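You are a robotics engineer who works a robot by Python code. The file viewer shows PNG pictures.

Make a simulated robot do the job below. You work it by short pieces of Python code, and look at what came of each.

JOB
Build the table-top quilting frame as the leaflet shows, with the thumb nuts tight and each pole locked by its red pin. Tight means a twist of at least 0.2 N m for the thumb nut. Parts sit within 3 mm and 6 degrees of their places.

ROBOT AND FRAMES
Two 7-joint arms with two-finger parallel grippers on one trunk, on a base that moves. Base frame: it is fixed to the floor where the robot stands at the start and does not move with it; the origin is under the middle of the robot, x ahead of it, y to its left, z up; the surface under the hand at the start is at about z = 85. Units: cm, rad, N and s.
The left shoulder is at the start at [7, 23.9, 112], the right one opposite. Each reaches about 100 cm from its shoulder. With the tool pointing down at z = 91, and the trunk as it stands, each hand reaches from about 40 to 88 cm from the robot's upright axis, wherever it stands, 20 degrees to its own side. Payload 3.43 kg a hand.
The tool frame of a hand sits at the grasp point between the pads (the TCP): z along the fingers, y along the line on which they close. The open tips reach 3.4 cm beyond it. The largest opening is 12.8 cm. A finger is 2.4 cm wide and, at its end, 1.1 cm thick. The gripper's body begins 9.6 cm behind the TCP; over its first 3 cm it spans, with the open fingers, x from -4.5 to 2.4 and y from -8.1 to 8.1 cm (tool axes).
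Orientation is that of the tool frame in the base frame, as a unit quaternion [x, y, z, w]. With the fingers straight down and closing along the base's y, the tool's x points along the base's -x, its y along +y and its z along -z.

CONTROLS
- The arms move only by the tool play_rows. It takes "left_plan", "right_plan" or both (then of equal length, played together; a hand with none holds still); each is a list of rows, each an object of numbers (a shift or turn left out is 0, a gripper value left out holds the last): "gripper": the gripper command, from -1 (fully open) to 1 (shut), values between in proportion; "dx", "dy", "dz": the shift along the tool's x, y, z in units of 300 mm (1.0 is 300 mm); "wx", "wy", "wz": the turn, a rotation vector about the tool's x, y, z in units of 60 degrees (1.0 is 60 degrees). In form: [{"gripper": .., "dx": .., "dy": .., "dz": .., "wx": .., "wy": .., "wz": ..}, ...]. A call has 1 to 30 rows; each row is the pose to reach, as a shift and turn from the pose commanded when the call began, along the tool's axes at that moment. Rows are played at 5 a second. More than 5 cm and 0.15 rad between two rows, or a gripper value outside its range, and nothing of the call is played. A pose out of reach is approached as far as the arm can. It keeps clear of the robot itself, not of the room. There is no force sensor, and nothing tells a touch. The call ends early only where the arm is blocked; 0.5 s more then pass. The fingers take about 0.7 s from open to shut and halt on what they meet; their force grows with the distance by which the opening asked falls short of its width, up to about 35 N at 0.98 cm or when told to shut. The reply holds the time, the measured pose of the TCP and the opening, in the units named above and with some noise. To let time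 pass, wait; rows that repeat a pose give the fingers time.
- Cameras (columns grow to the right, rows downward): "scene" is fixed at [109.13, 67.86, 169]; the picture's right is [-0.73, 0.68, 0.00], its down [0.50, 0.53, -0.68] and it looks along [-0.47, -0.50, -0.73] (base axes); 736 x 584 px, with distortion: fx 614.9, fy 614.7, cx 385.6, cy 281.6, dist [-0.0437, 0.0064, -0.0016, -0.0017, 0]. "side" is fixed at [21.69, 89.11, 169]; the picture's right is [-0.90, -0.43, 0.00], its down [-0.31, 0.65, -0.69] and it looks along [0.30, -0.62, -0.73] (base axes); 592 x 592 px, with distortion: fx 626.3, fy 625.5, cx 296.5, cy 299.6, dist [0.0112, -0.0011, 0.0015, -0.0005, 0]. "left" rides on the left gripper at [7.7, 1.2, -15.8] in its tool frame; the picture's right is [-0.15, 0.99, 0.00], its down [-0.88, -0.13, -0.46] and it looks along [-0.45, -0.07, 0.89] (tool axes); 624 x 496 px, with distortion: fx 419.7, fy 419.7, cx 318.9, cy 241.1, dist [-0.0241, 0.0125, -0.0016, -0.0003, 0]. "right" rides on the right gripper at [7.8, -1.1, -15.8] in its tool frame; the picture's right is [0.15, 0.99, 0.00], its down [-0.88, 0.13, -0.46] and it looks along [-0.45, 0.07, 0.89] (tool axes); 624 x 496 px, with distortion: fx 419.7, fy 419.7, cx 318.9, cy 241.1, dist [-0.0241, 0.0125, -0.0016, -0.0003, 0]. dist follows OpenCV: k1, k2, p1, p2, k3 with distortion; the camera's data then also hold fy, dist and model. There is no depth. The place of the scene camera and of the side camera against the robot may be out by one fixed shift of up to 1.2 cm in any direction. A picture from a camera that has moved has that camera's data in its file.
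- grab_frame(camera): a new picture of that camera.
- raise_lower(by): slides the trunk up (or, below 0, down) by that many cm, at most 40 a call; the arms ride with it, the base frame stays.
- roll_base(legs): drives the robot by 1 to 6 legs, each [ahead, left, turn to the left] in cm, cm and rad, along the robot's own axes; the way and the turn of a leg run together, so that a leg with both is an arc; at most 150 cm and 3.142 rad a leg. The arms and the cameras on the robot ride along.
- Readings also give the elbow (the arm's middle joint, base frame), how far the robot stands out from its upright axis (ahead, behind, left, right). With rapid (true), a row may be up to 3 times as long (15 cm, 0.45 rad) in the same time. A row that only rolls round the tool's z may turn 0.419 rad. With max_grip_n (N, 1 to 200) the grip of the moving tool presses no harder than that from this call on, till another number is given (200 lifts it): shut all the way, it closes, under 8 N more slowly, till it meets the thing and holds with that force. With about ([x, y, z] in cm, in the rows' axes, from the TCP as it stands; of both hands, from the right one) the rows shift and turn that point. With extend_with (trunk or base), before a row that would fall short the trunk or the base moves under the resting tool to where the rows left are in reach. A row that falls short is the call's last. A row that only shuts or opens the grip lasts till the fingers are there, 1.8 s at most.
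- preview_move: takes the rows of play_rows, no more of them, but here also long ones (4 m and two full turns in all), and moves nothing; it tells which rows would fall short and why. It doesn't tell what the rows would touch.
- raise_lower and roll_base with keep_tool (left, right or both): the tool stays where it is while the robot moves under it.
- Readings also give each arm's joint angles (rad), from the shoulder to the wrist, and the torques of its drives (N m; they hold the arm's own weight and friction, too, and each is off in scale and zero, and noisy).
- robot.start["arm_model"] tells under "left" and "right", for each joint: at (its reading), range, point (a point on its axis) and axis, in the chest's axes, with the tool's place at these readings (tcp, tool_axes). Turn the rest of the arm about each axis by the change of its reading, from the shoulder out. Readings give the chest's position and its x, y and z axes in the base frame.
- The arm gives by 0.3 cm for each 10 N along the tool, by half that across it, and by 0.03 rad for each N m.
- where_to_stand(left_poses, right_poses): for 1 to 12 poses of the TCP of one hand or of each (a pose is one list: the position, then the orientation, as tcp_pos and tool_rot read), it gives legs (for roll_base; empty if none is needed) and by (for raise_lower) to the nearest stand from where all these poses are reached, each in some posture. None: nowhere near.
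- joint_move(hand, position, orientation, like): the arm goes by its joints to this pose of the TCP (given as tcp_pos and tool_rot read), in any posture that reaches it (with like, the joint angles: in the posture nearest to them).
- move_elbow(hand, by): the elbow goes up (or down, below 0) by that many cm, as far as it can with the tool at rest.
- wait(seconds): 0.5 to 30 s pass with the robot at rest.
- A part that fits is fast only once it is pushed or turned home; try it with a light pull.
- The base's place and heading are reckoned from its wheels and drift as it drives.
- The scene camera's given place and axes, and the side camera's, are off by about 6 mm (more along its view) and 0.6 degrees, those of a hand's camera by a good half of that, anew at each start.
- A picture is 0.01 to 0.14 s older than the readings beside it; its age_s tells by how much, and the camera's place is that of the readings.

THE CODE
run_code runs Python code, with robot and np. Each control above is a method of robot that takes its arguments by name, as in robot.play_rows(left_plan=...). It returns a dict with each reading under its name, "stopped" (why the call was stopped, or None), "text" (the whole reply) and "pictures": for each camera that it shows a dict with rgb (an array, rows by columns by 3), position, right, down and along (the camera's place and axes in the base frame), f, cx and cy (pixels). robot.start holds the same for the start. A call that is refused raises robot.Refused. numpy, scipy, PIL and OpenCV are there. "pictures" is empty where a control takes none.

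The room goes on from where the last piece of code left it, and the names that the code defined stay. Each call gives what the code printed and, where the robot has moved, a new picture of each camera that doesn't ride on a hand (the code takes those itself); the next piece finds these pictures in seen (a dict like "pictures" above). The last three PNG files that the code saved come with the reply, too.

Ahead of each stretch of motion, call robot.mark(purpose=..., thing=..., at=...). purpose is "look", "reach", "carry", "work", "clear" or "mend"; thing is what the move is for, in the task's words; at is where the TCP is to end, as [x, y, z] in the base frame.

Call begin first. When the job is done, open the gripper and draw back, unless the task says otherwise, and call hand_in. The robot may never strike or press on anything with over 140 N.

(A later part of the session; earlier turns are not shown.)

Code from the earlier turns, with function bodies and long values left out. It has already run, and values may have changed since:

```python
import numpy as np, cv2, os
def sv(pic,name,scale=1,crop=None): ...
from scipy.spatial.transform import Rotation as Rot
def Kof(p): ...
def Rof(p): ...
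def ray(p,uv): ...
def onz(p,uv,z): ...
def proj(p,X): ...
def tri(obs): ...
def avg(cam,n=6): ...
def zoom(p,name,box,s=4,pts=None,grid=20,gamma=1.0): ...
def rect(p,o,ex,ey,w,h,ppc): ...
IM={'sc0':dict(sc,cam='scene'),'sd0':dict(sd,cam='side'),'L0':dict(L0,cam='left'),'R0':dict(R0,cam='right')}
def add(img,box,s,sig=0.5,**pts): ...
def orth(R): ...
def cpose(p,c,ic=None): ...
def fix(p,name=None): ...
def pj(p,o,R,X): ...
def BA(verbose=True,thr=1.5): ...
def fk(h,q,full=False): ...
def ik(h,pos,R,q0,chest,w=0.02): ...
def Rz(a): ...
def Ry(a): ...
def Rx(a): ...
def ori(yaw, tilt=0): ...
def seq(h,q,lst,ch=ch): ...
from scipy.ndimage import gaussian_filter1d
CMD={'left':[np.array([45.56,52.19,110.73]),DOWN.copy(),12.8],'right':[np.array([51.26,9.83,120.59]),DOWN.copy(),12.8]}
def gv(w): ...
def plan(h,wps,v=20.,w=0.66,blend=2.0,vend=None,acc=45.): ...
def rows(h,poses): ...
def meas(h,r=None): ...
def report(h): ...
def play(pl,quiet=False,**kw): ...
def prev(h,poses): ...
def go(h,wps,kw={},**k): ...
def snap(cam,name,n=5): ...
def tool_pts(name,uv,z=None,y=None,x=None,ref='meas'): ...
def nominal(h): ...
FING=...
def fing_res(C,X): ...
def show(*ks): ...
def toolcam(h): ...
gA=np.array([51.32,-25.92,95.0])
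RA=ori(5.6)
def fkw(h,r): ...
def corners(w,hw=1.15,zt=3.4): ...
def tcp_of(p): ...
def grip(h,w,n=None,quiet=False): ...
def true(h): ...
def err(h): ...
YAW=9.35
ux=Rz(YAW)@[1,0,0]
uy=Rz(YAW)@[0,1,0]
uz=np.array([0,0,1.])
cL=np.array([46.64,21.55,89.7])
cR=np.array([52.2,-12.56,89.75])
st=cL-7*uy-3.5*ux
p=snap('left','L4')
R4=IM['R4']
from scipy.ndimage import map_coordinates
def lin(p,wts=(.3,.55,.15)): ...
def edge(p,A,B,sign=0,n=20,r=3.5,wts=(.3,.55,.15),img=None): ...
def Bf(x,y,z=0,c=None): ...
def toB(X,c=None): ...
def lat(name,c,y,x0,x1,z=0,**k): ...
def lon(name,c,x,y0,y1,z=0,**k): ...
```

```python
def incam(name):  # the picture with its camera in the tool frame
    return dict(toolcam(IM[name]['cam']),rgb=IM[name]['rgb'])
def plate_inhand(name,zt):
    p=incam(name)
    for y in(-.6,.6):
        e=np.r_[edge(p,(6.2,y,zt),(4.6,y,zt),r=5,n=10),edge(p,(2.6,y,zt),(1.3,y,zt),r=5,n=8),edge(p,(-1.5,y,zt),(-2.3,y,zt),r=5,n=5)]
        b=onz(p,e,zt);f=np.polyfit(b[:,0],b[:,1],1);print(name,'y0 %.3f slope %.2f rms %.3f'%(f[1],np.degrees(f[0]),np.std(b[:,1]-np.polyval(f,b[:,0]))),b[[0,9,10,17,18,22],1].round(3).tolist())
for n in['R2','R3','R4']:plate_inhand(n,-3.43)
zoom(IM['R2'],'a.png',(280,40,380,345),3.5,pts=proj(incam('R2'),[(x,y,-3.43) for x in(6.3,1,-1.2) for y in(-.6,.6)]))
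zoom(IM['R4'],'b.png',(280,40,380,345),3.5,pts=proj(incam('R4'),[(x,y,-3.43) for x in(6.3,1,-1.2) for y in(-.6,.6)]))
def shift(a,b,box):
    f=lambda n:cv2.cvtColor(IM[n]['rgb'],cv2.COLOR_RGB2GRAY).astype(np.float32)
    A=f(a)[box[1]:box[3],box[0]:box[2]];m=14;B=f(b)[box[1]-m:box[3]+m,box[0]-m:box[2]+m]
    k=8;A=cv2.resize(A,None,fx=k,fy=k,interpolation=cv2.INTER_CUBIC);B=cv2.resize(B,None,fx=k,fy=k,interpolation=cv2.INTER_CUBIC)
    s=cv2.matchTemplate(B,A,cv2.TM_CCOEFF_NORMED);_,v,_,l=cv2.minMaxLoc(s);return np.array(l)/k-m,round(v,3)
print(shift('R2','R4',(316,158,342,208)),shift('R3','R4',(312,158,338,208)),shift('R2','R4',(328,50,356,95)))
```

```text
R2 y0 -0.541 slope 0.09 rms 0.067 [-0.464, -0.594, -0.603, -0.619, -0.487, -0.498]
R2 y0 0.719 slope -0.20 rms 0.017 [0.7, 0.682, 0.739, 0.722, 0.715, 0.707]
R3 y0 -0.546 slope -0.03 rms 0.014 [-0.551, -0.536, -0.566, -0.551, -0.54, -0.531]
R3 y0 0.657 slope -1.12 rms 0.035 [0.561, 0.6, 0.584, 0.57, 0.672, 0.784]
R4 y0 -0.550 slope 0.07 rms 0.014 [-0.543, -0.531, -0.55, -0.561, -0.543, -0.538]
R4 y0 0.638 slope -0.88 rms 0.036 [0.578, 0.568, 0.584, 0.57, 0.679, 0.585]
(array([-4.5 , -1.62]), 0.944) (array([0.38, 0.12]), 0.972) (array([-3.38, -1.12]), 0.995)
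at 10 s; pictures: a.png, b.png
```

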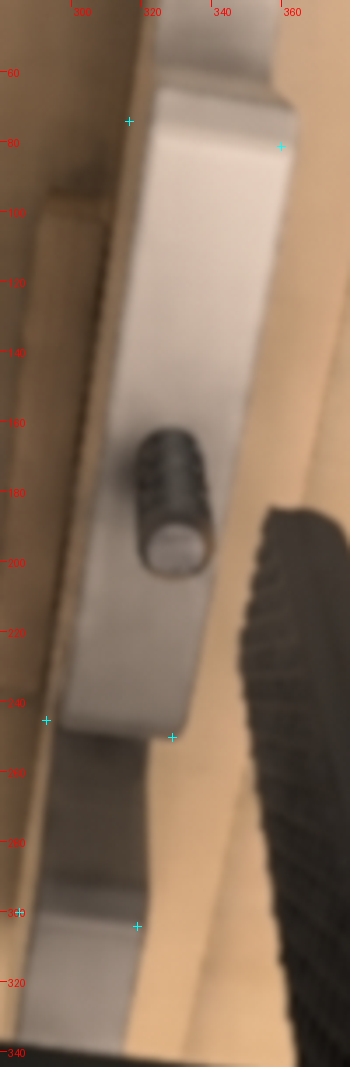

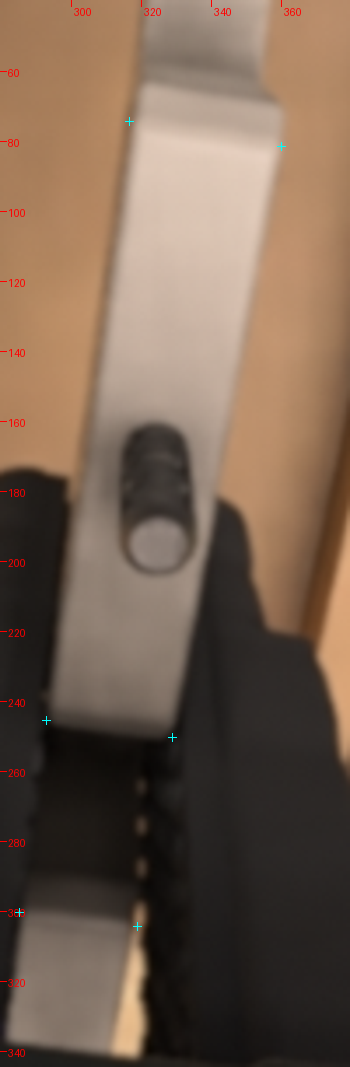

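```python
BIAS={h:(np.zeros(3),np.zeros(3)) for h in CMD}
def upd(h,g=1.0):
    e=err(h);BIAS[h]=(BIAS[h][0]*(1-g)+g*e[0],BIAS[h][1]*(1-g)+g*e[1])
def cmdfor(h,p,R):
    return np.array(p,float)-BIAS[h][0],Rot.from_rotvec(-np.radians(BIAS[h][1])).as_matrix()@R
def W(h,pt,R,off=(0,0,0),w=None,v=None):   # waypoint that puts tool point off at pt
    p,Rc=cmdfor(h,np.array(pt,float)-R@np.array(off,float),R)
    return (p,Rc,w) if v is None else (p,Rc,w,v)
upd('right')
Pb=np.array([-.12,.014,9.47]);YS=9.26
cS=Bf(-.065,.035,0)
def plate_state(c,Pb=Pb):
    t=true('right')
    for x in(11,0,-11):print('  bottom pt',toB(t[0]+t[1]@(Pb+[x,0,0]),c))
    print('  lean deg %.2f'%np.degrees(t[1][2,1]))
go('right',[W('right',Bf(.15,0,3.0,cS),ori(YS,1.5),Pb),W('right',Bf(.15,0,1.0,cS),ori(YS,1.5),Pb,v=6)],blend=.8)
err('right');plate_state(cS)
snap('scene','sc5');snap('right','R5');zoom(IM['sc5'],'a.png',(395,195,525,350),6);sv(IM['R5'],'b.png',1.5)
```

```text
right true-cmd [-0.03 -0.11  0.04] [-0.14  0.29  0.  ]
right t 12.1 cmd [ 46.39  21.63 100.13] meas-cmd [ 0.03 -0.11  0.01] rot err deg [-0.12  0.06 -0.08] w 1.18 q [ 1.89 -0.19 -1.58  1.52 -1.29  1.51 -1.6 ] tau [25.13  6.37 10.39 -3.64 -0.16 -0.18  0.03] elbow [46.29, -12.81, 125.03] chest [0.4, 0.29, 112.04]
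right true-cmd [ 0.01 -0.22  0.03] [-0.07  0.04 -0.  ]
  bottom pt [-10.78  -0.1    0.66]
  bottom pt [ 0.22 -0.12  1.  ]
  bottom pt [11.21 -0.14  1.34]
  lean deg 0.02
at 12 s; pictures: scene, side, a.png, b.png
```

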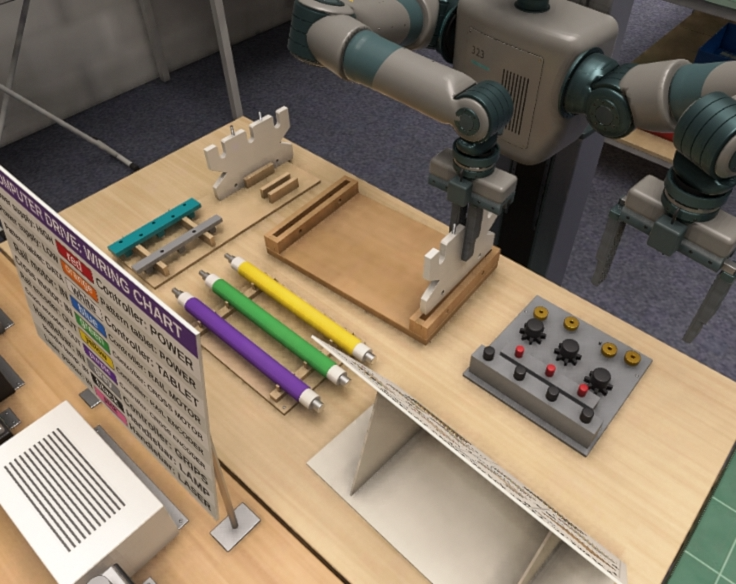

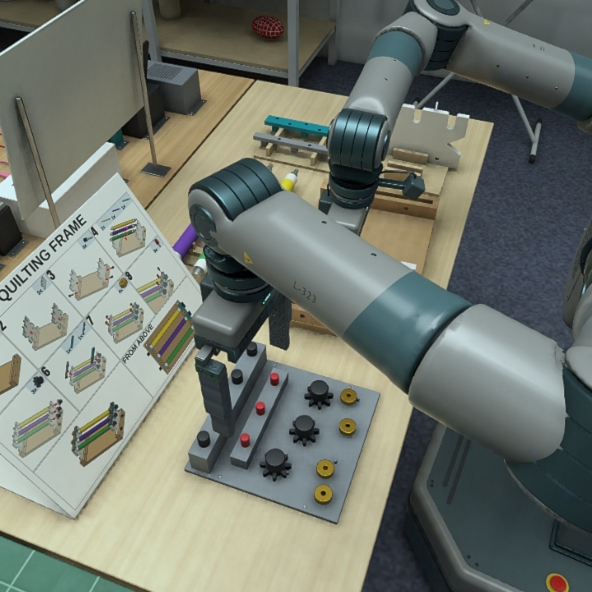

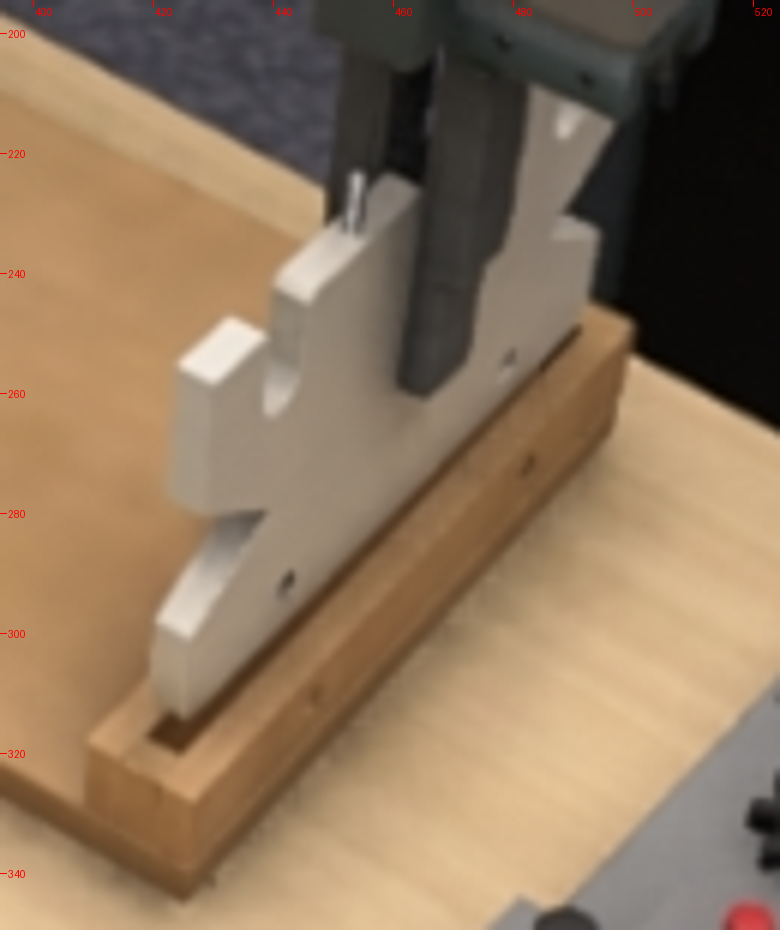

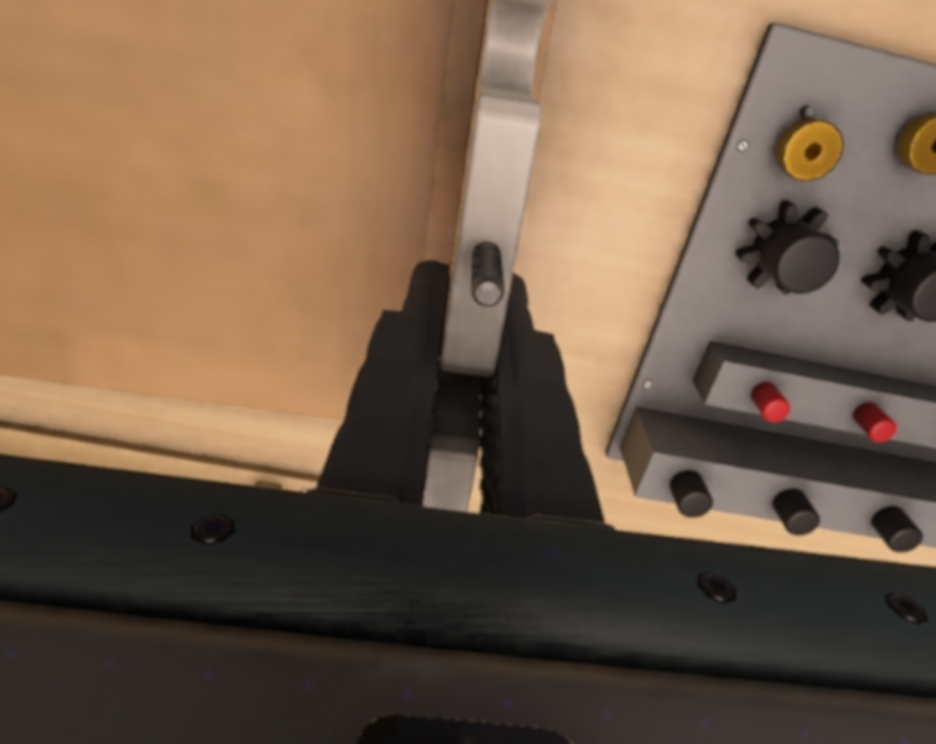

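```python
upd('right')
go('right',[W('right',Bf(.15,0,.6,cS),ori(YS,1.5),Pb,v=2),W('right',Bf(.15,0,-0.02,cS),ori(YS,1.5),Pb,v=2)],blend=0)
err('right');plate_state(cS)
snap('scene','sc5');zoom(IM['sc5'],'a.png',(395,195,525,350),6)
```

```text
right true-cmd [ 0.01 -0.22  0.03] [-0.07  0.04 -0.  ]
right t 13.0 cmd [46.34 21.75 99.11] meas-cmd [-0.15 -0.43  0.01] rot err deg [-0.18 -0.08 -0.2 ] w 1.18 q [ 1.87 -0.19 -1.6   1.53 -1.3   1.5  -1.59] tau [24.96  5.58 10.66 -4.16 -0.13 -0.17 -0.04] elbow [46.59, -12.86, 124.29] chest [0.4, 0.27, 112.04]
right true-cmd [-0.03 -0.23  0.02] [-0.12 -0.15  0.09]
  bottom pt [-10.85  -0.01  -0.35]
  bottom pt [ 0.14 -0.01 -0.03]
  bottom pt [11.14 -0.01  0.29]
  lean deg -0.07
at 13 s; pictures: scene, side, a.png
```

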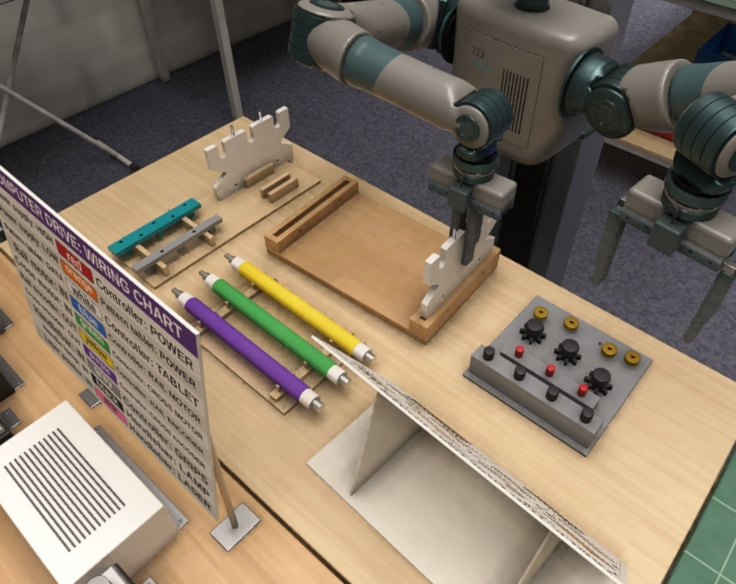

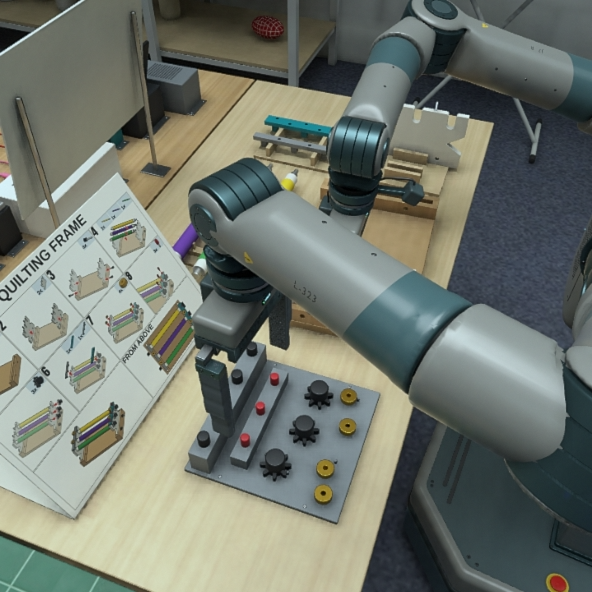

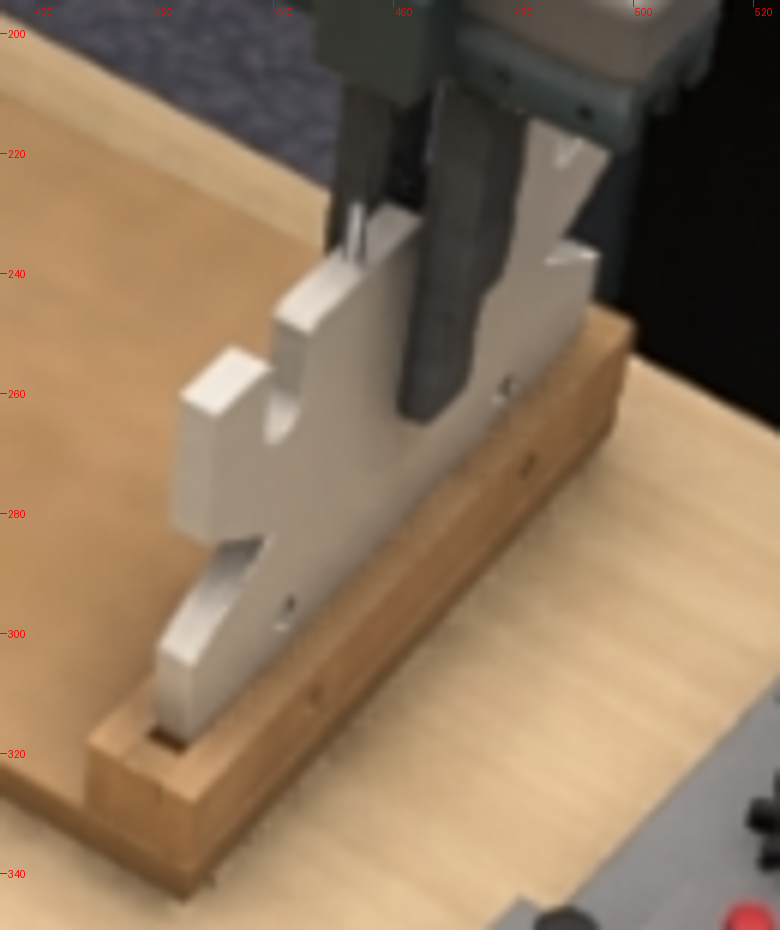

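```python
upd('right')
go('right',[W('right',Bf(0,0,-.15,cS),ori(YS,1.0),Pb,v=2),W('right',Bf(0,0,-0.8,cS),ori(YS,0),Pb,v=2)],blend=0)
e=err('right');plate_state(cS)
if e[0][2]-BIAS['right'][0][2]<0.1 and abs(e[1][1]-BIAS['right'][1][1])<0.5:
    go('right',[W('right',Bf(0,0,-2.2,cS),ori(YS,0),Pb,v=5),W('right',Bf(0,0,-3.0,cS),ori(YS,0),Pb,v=2)],blend=0)
    e=err('right');plate_state(cS)
snap('scene','sc5');zoom(IM['sc5'],'a.png',(395,195,525,350),6);snap('right','R6');print(shift('R4','R6',(312,158,338,208)))
snap('left','L6');zoom(IM['L6'],'b.png',(0,100,160,310),5)
```

```text
right true-cmd [-0.03 -0.23  0.02] [-0.12 -0.15  0.09]
right t 14.1 cmd [46.48 21.77 98.35] meas-cmd [-0.04 -0.14  0.09] rot err deg [-0.21 -0.39  0.12] w 1.18 q [ 1.85 -0.19 -1.6   1.51 -1.29  1.51 -1.62] tau [24.92  3.57 11.26 -3.03  0.7  -0.69  0.01] elbow [46.96, -12.56, 123.61] chest [0.43, 0.25, 112.04]
right true-cmd [-0.06 -0.16  0.09] [-0.27 -0.42  0.33]
  bottom pt [-10.98   0.02  -0.78]
  bottom pt [ 0.02  0.05 -0.73]
  bottom pt [11.02  0.08 -0.69]
  lean deg -0.19
right t 15.2 cmd [46.48 21.77 96.15] meas-cmd [ 0.14 -0.27  0.24] rot err deg [-0.23 -0.16  0.23] w 1.18 q [ 1.83 -0.2  -1.63  1.51 -1.31  1.48 -1.61] tau [23.98  2.7  10.61 -3.49  0.48 -0.62 -0.19] elbow [47.02, -12.69, 122.37] chest [0.36, 0.23, 111.85]
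right true-cmd [ 0.02 -0.29  0.2 ] [-0.23 -0.11  0.24]
  bottom pt [-10.98  -0.09  -2.81]
  bottom pt [ 0.02 -0.08 -2.82]
  bottom pt [11.02 -0.07 -2.83]
  lean deg -0.10
(array([0.12, 0.  ]), 0.991)
at 15 s; pictures: scene, side, a.png, b.png
```

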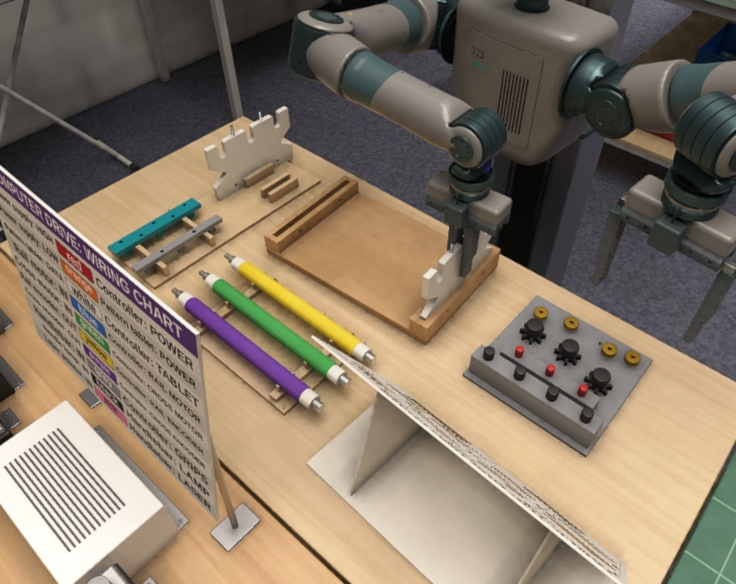

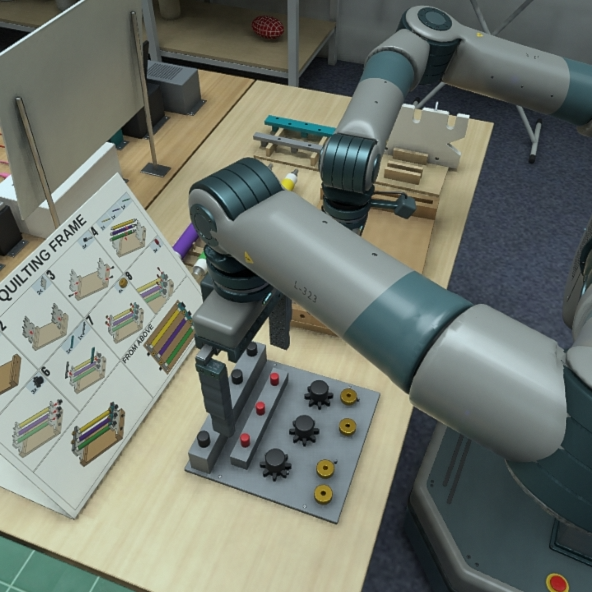

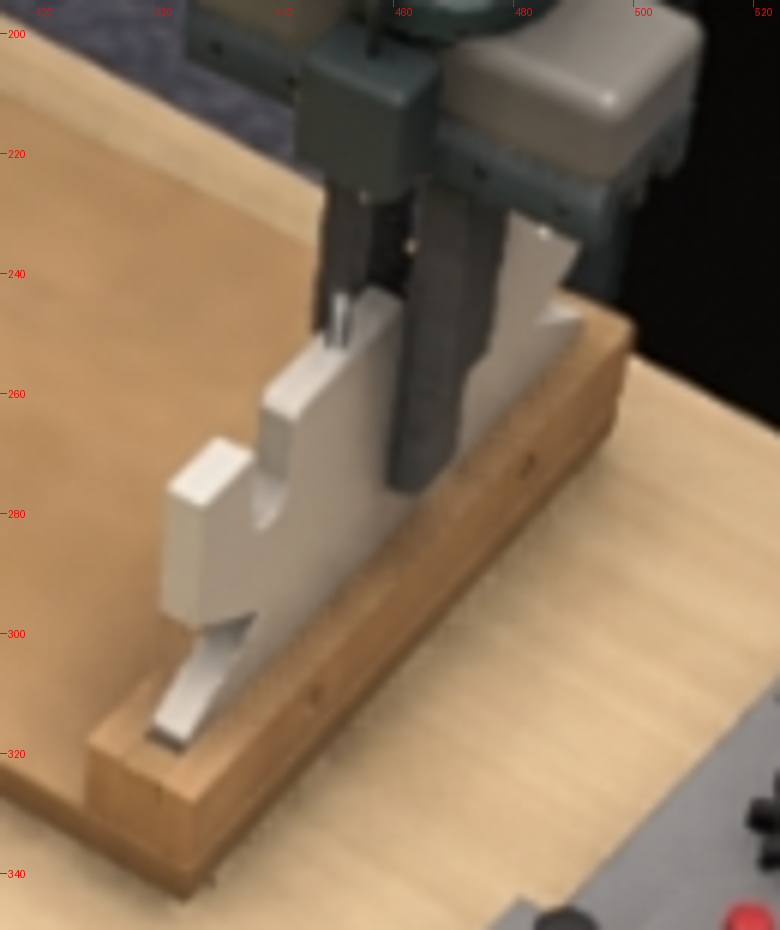

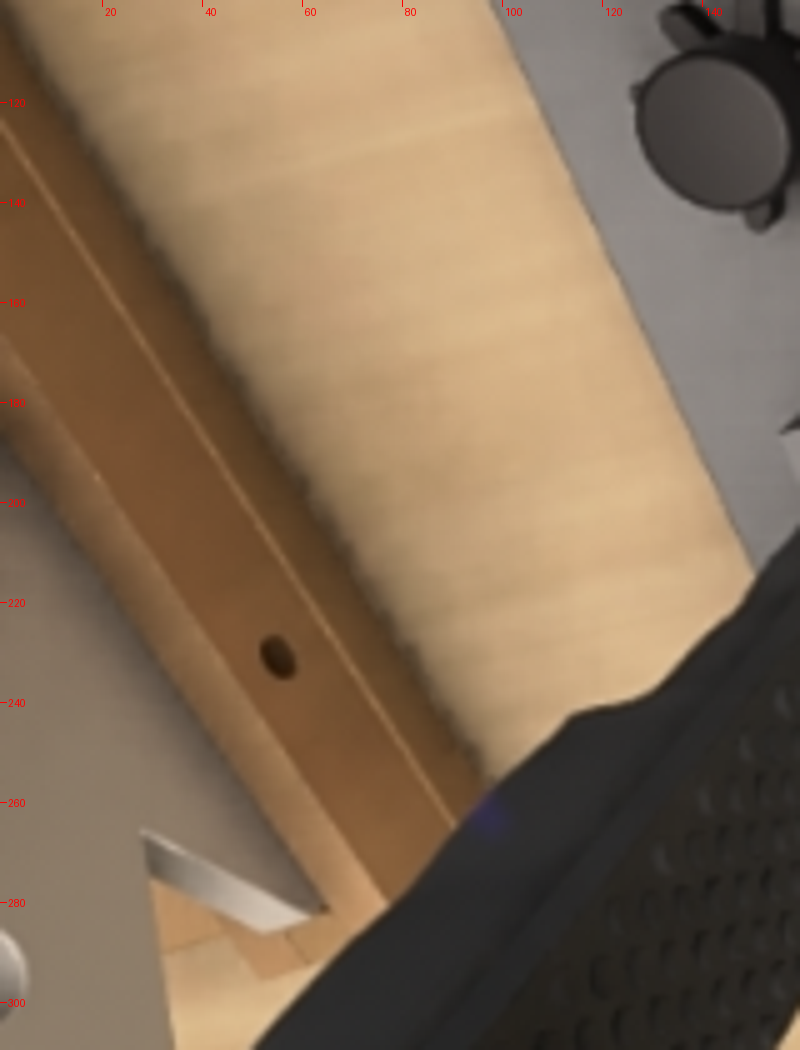

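```python
cB=np.array([52.0,-33.85,98.4]);e1=Rz(5.6)@[1,0,0];e2=Rz(5.6)@[0,1,0]
def segs(name,c,y,xs,e1,e2,r=4,z=None):
    p=fix(name);E=np.concatenate([edge(p,c+a*e1+y*e2,c+b*e1+y*e2,r=r,n=8) for a,b in xs]);b=onz(p,E,c[2])-c;x=b@e1;yy=b@e2
    f=np.polyfit(x,yy,1);print(name,'y0 %.3f slope %.2f rms %.3f'%(f[1],np.degrees(f[0]),np.std(yy-np.polyval(f,x))),yy[::4].round(2).tolist())
for y in(-.58,.58):
    segs('R1',cB,y,[(-10.5,-8.9),(-6.2,-4.7),(-2.8,-1.4),(1.3,2)],e1,e2)
    segs('R2',cB,y,[(-6.2,-4.9),(-2.6,-1.4),(1.3,2.2)],e1,e2,r=5)
cA=np.array([51.26,-25.9,98.4])
for y in(-.58,.58):
    segs('R1',cA,y,[(-10.5,-8.9),(-6.2,-4.7),(-2.5,-1.4),(1.3,2.8),(8.9,10.5)],e1,e2,r=3)
for n in['R1','R2']:
    p=fix(n)
zoom(IM['R2'],'a.png',(0,0,200,320),3.2,pts=proj(fix('R2'),[cB+x*e1+y*e2 for x in(-6.45,-1.05,1.05) for y in(-.58,.58)]))
zoom(IM['R1'],'b.png',(80,0,250,300),3.5,pts=proj(fix('R1'),[c+x*e1+y*e2 for c in(cA,cB) for x in(-11,-8.55,-6.45,-1.05,1.05,6.45,8.55,11) for y in(-.58,.58)]))
```

```text
R1 y0 -0.563 slope 0.09 rms 0.009 [-0.58, -0.57, -0.57, -0.57, -0.58, -0.58, -0.56, -0.56]
R2 y0 -0.583 slope -0.16 rms 0.026 [-0.57, -0.57, -0.61, -0.61, -0.59, -0.6]
R1 y0 0.568 slope 0.00 rms 0.026 [0.55, 0.56, 0.57, 0.57, 0.58, 0.58, 0.59, 0.59]
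R2 y0 0.577 slope 0.08 rms 0.009 [0.56, 0.57, 0.59, 0.57, 0.57, 0.58]
R1 y0 -0.547 slope 0.06 rms 0.010 [-0.57, -0.56, -0.56, -0.54, -0.54, -0.54, -0.55, -0.54, -0.52, -0.55]
R1 y0 0.582 slope 0.09 rms 0.007 [0.57, 0.56, 0.57, 0.57, 0.58, 0.57, 0.58, 0.59, 0.59, 0.6]
at 15 s; pictures: a.png, b.png
```

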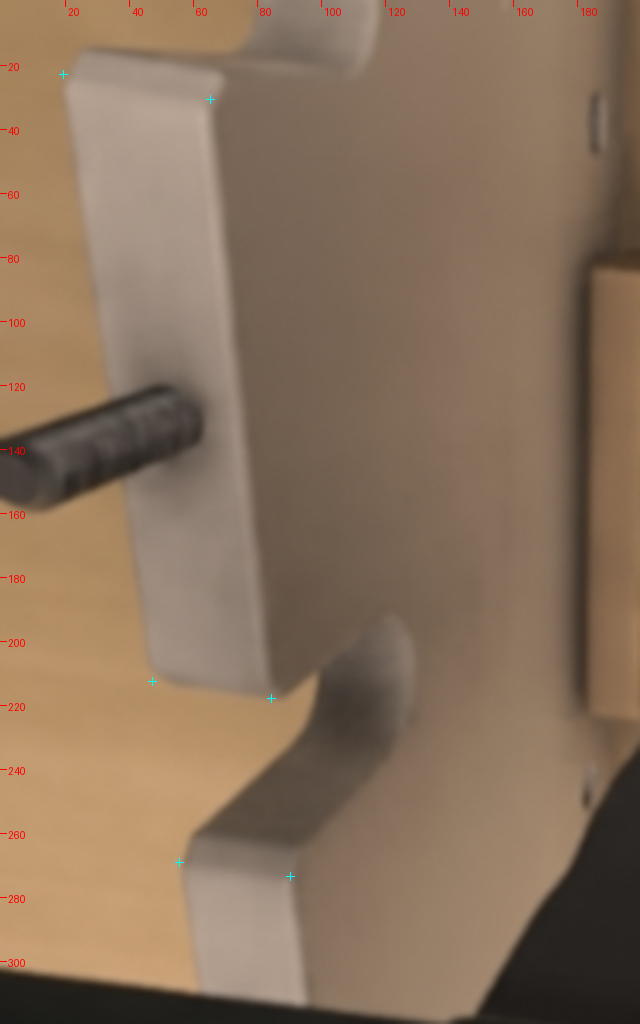

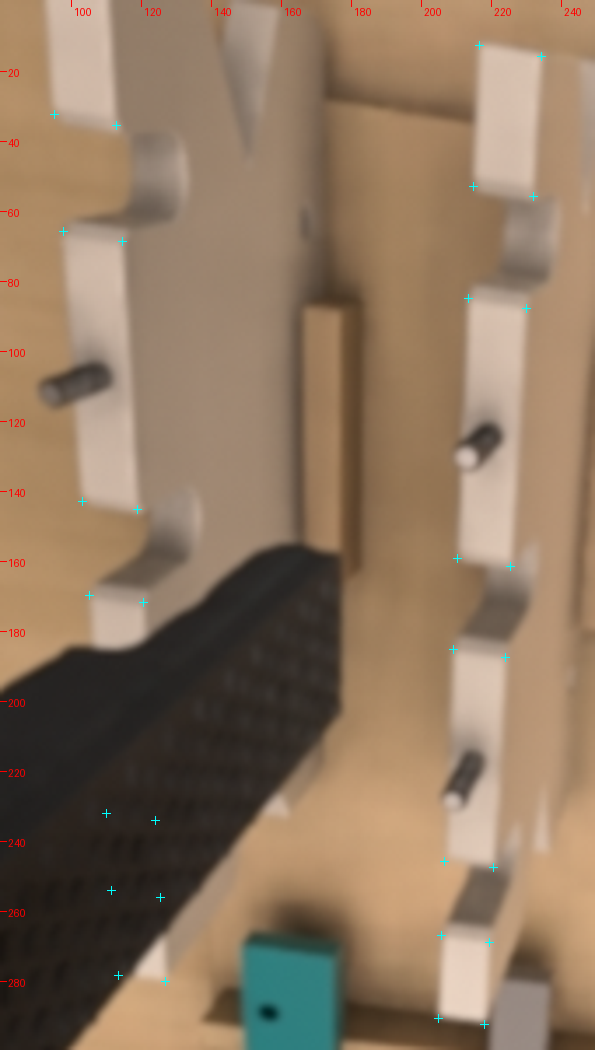

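```python
robot.mark(purpose='clear',thing='side plate',at=[46.5,21.7,107])
grip('right',3.6,quiet=True)
robot.mark(purpose='reach',thing='side plate',at=[52.0,-33.85,95])
BIAS['right']=(np.array([-.17,-.08,0]),np.array([.1,.08,.2]))
gB=np.array([52.03,-33.85,95.0]);RB=ori(5.65)
p0=CMD['right'][0]
go('right',[(p0+[0,0,12.5],None,4.2),W('right',gB+[0,0,13],RB),W('right',gB,RB,w=4.0,v=14)],blend=1.8)
upd('right');print(true('right')[0])
p=snap('right','R7');sv(p,'a.png',1.5);plate_inhand('R7',-3.43)
print(shift('R4','R7',(312,158,338,208)),shift('R4','R7',(324,50,352,95)))
snap('scene','sc7');zoom(IM['sc7'],'b.png',(395,195,525,350),6)
```

```text
right t 21.3 cmd [ 52.2  -33.77  95.  ] meas-cmd [-0.19 -0.16 -0.09] rot err deg [-0.01  0.07 -0.18] w 4.04 q [ 1.71  1.07 -1.56  2.04 -1.45  1.66 -2.26] tau [18.95 -1.69  9.23 -1.22 -0.11 -0.15  0.02] elbow [30.04, -59.87, 115.35] chest [0.41, 0.03, 112.08]
right true-cmd [-0.24 -0.16 -0.09] [ 0.16 -0.    0.01]
[ 51.96 -33.93  94.91]
R7 y0 -0.545 slope 0.39 rms 0.018 [-0.526, -0.516, -0.519, -0.499, -0.55, -0.578]
R7 y0 0.648 slope -0.43 rms 0.031 [0.611, 0.623, 0.499, 0.662, 0.665, 0.666]
(array([0.75, 3.38]), 0.948) (array([1.38, 2.62]), 0.992)
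at 21 s; pictures: scene, side, a.png, b.png
```

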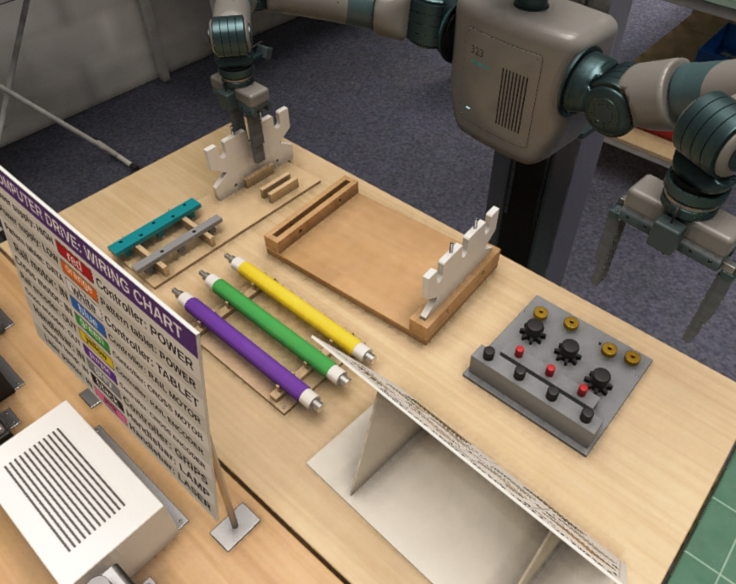

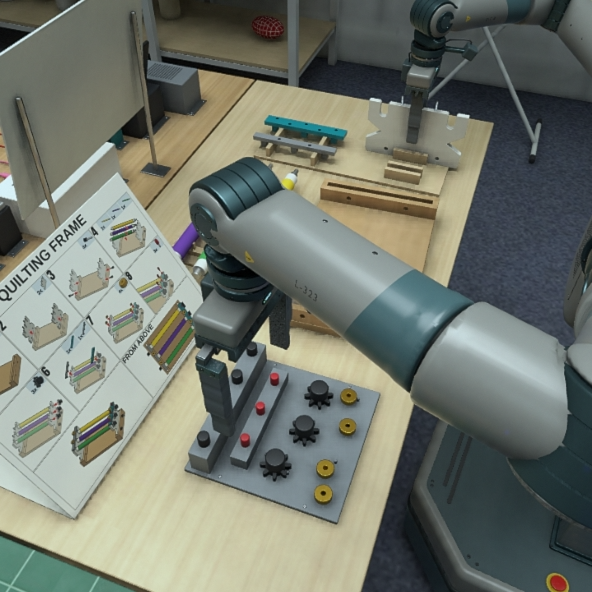

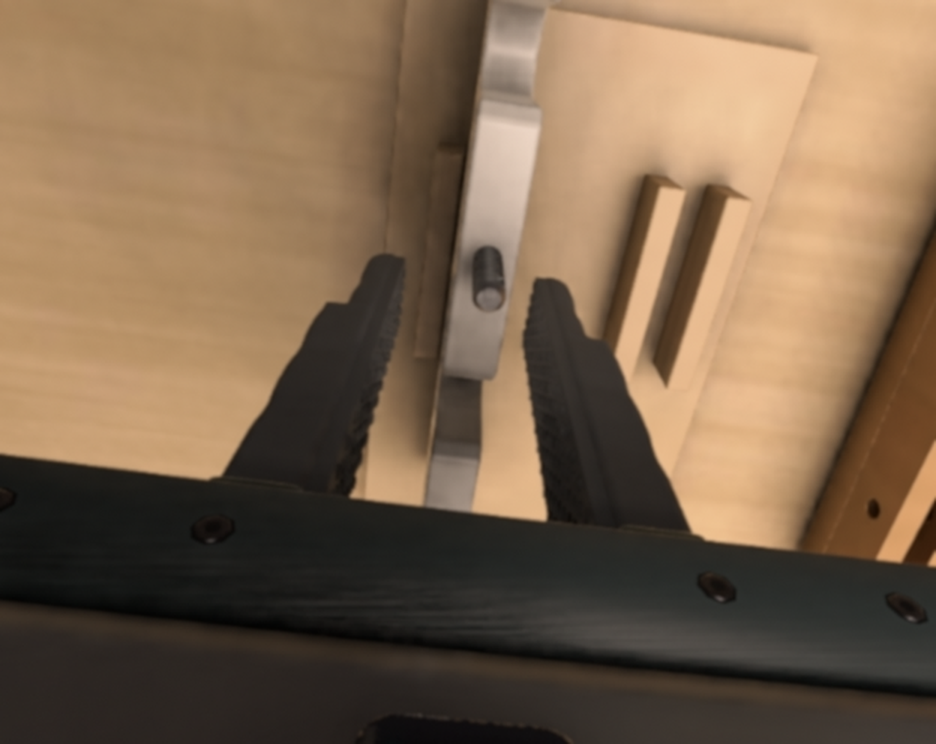

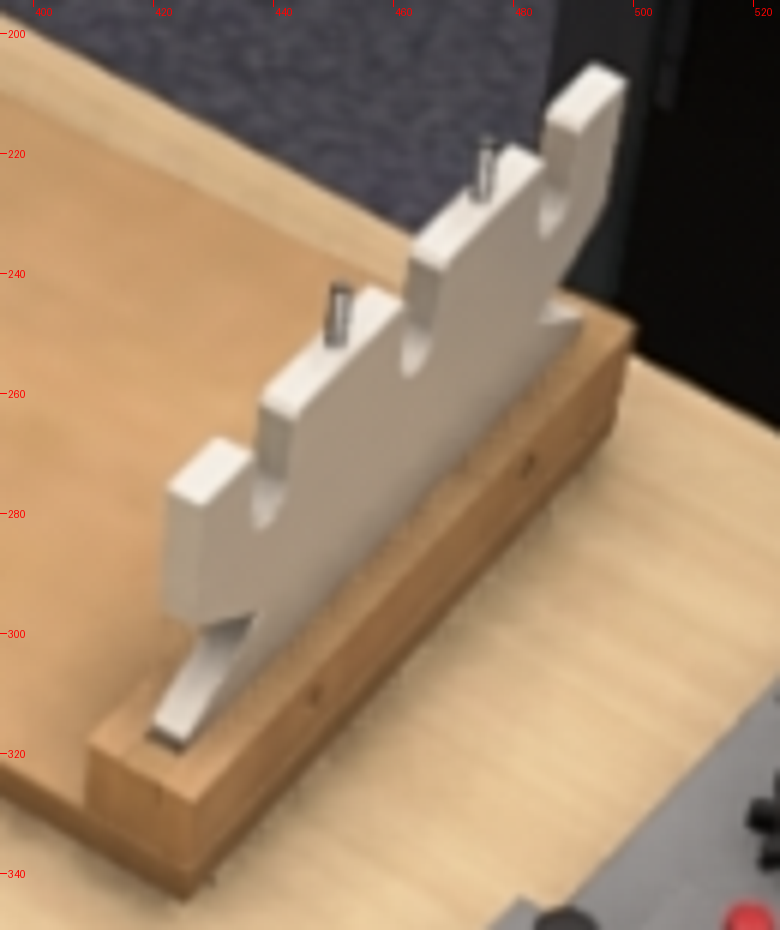

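```python
print('base moved?',shift('sc0','sc7',(262,225,290,255)),shift('sc0','sc7',(340,172,360,190)),shift('sc0','sc7',(405,322,432,346)))
grip('right',0,quiet=True)
robot.mark(purpose='carry',thing='side plate',at=[52.1,-12.6,96.4])
Pb=np.array([-.18,.014,9.40]);YS=9.23;cS=Bf(-.03,-.02,-.02,cR)
BIAS['right']=(np.array([-.08,-.15,0.02]),np.array([0,0,0.]))
p0=CMD['right'][0]
go('right',[(p0+[0,0,8.5],None,0,12),W('right',Bf(.15,0,4.2,cS),ori(YS,1.5),Pb),W('right',Bf(.15,0,1.0,cS),ori(YS,1.5),Pb,v=6)],blend=1.2)
upd('right');plate_state(cS,Pb)
snap('right','R8');sv(IM['R8'],'b.png',1.5);plate_inhand('R8',-3.5)
print(shift('R4','R8',(312,158,338,208)),shift('R4','R8',(324,50,352,95)))
snap('scene','sc8');zoom(IM['sc8'],'a.png',(245,120,385,260),6)
```

```text
base moved? (array([0., 0.]), 0.996) (array([0., 0.]), 0.985) (array([ 0.  , -0.12]), 0.987)
right t 25.1 cmd [ 51.98 -12.49 100.1 ] meas-cmd [-0.05 -0.15  0.05] rot err deg [-0.02  0.23 -0.28] w 1.17 q [ 1.81  0.61 -1.54  2.02 -1.34  1.62 -1.87] tau [25.48 -0.51 10.29 -3.16 -0.1  -0.19 -0.12] elbow [42.79, -45.57, 120.86] chest [0.46, 0.15, 112.11]
right true-cmd [-0.08 -0.22 -0.01] [-0.04  0.25 -0.21]
  bottom pt [-10.9   -0.01   0.72]
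  bottom pt [ 0.1  -0.07  0.96]
  bottom pt [11.1  -0.13  1.2 ]
  lean deg -0.00
R8 y0 -0.549 slope 0.08 rms 0.013 [-0.546, -0.537, -0.56, -0.561, -0.544, -0.546]
R8 y0 0.662 slope -1.19 rms 0.033 [0.575, 0.562, 0.584, 0.574, 0.686, 0.783]
(array([-0.38,  2.62]), 0.961) (array([0.75, 2.38]), 0.995)
at 25 s; pictures: scene, side, b.png, a.png
```

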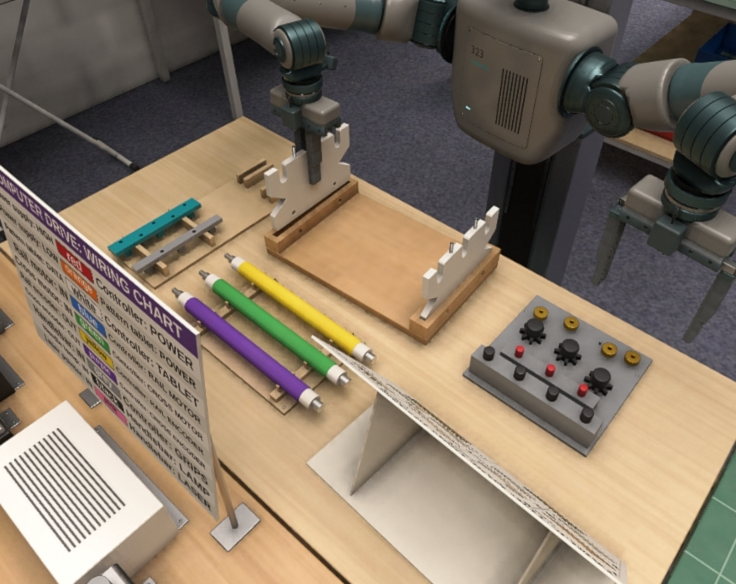

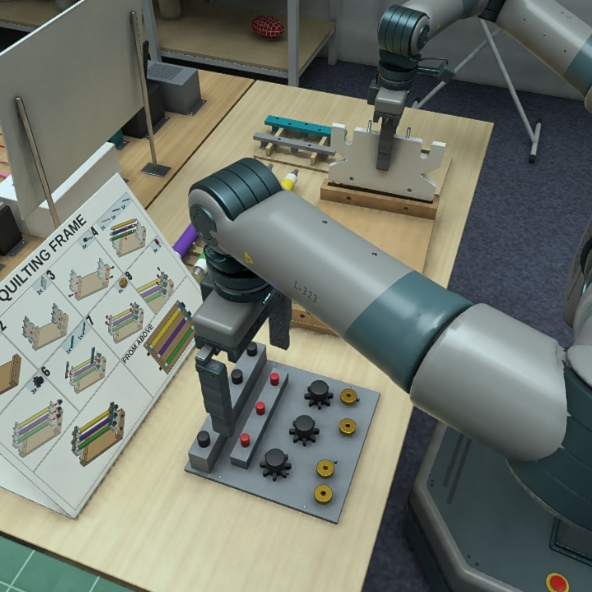

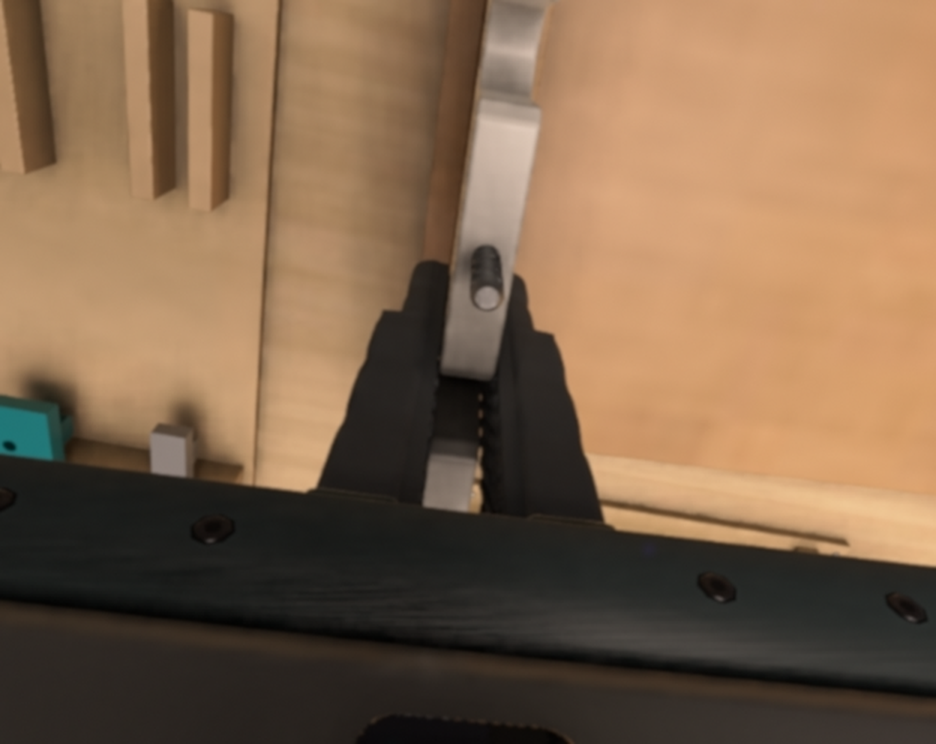

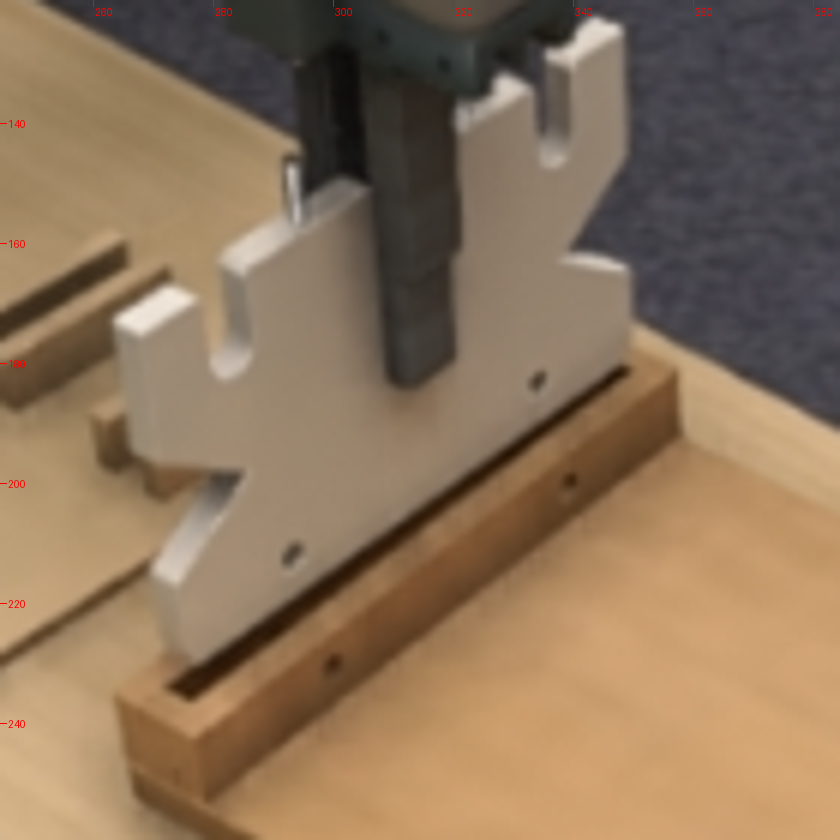

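```python
go('right',[W('right',Bf(.12,0,.55,cS),ori(YS,1.4),Pb,v=2),W('right',Bf(.08,0,0,cS),ori(YS,1.3),Pb,v=2),W('right',Bf(0,0,-0.7,cS),ori(YS,0),Pb,v=2)],blend=0)
e=err('right');plate_state(cS,Pb)
if e[0][2]-BIAS['right'][0][2]<0.13 and abs(e[1][1]-BIAS['right'][1][1])<0.6:
    go('right',[W('right',Bf(0,0,-2.2,cS),ori(YS,0),Pb,v=5),W('right',Bf(0,0,-3.05,cS),ori(YS,0),Pb,v=2)],blend=0)
    e=err('right');plate_state(cS,Pb)
snap('scene','sc8');zoom(IM['sc8'],'a.png',(245,120,385,260),6);snap('right','R9');print(shift('R8','R9',(312,158,338,208)))
snap('side','sd8');zoom(IM['sd8'],'b.png',(310,110,460,230),6)
```

```text
right t 26.5 cmd [ 52.08 -12.41  98.44] meas-cmd [-0.14 -0.31  0.02] rot err deg [-0.11 -0.33 -0.03] w 1.17 q [ 1.79  0.6  -1.56  2.02 -1.36  1.61 -1.88] tau [25.16 -1.63 10.28 -1.99  0.34 -0.25 -0.26] elbow [43.48, -45.68, 119.99] chest [0.49, 0.14, 112.11]
right true-cmd [-0.22 -0.19 -0.02] [-0.07 -0.27  0.06]
  bottom pt [-11.05   0.01  -0.8 ]
  bottom pt [-0.05  0.04 -0.7 ]
  bottom pt [10.95  0.07 -0.61]
  lean deg -0.11
right t 27.6 cmd [ 52.08 -12.41  96.09] meas-cmd [-0.02 -0.23  0.16] rot err deg [-0.14  0.01 -0.15] w 1.17 q [ 1.75  0.6  -1.57  2.03 -1.4   1.59 -1.87] tau [24.49 -2.9  10.2  -1.21  0.68 -0.78  0.04] elbow [43.6, -45.54, 118.93] chest [0.5, 0.11, 112.11]
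right true-cmd [-0.12 -0.25  0.2 ] [-0.21  0.03 -0.04]
  bottom pt [-11.01  -0.06  -2.88]
  bottom pt [-0.01 -0.05 -2.84]
  bottom pt [10.99 -0.04 -2.8 ]
  lean deg -0.20
(array([ 0.12, -0.12]), 0.989)
at 28 s; pictures: scene, side, a.png, b.png
```

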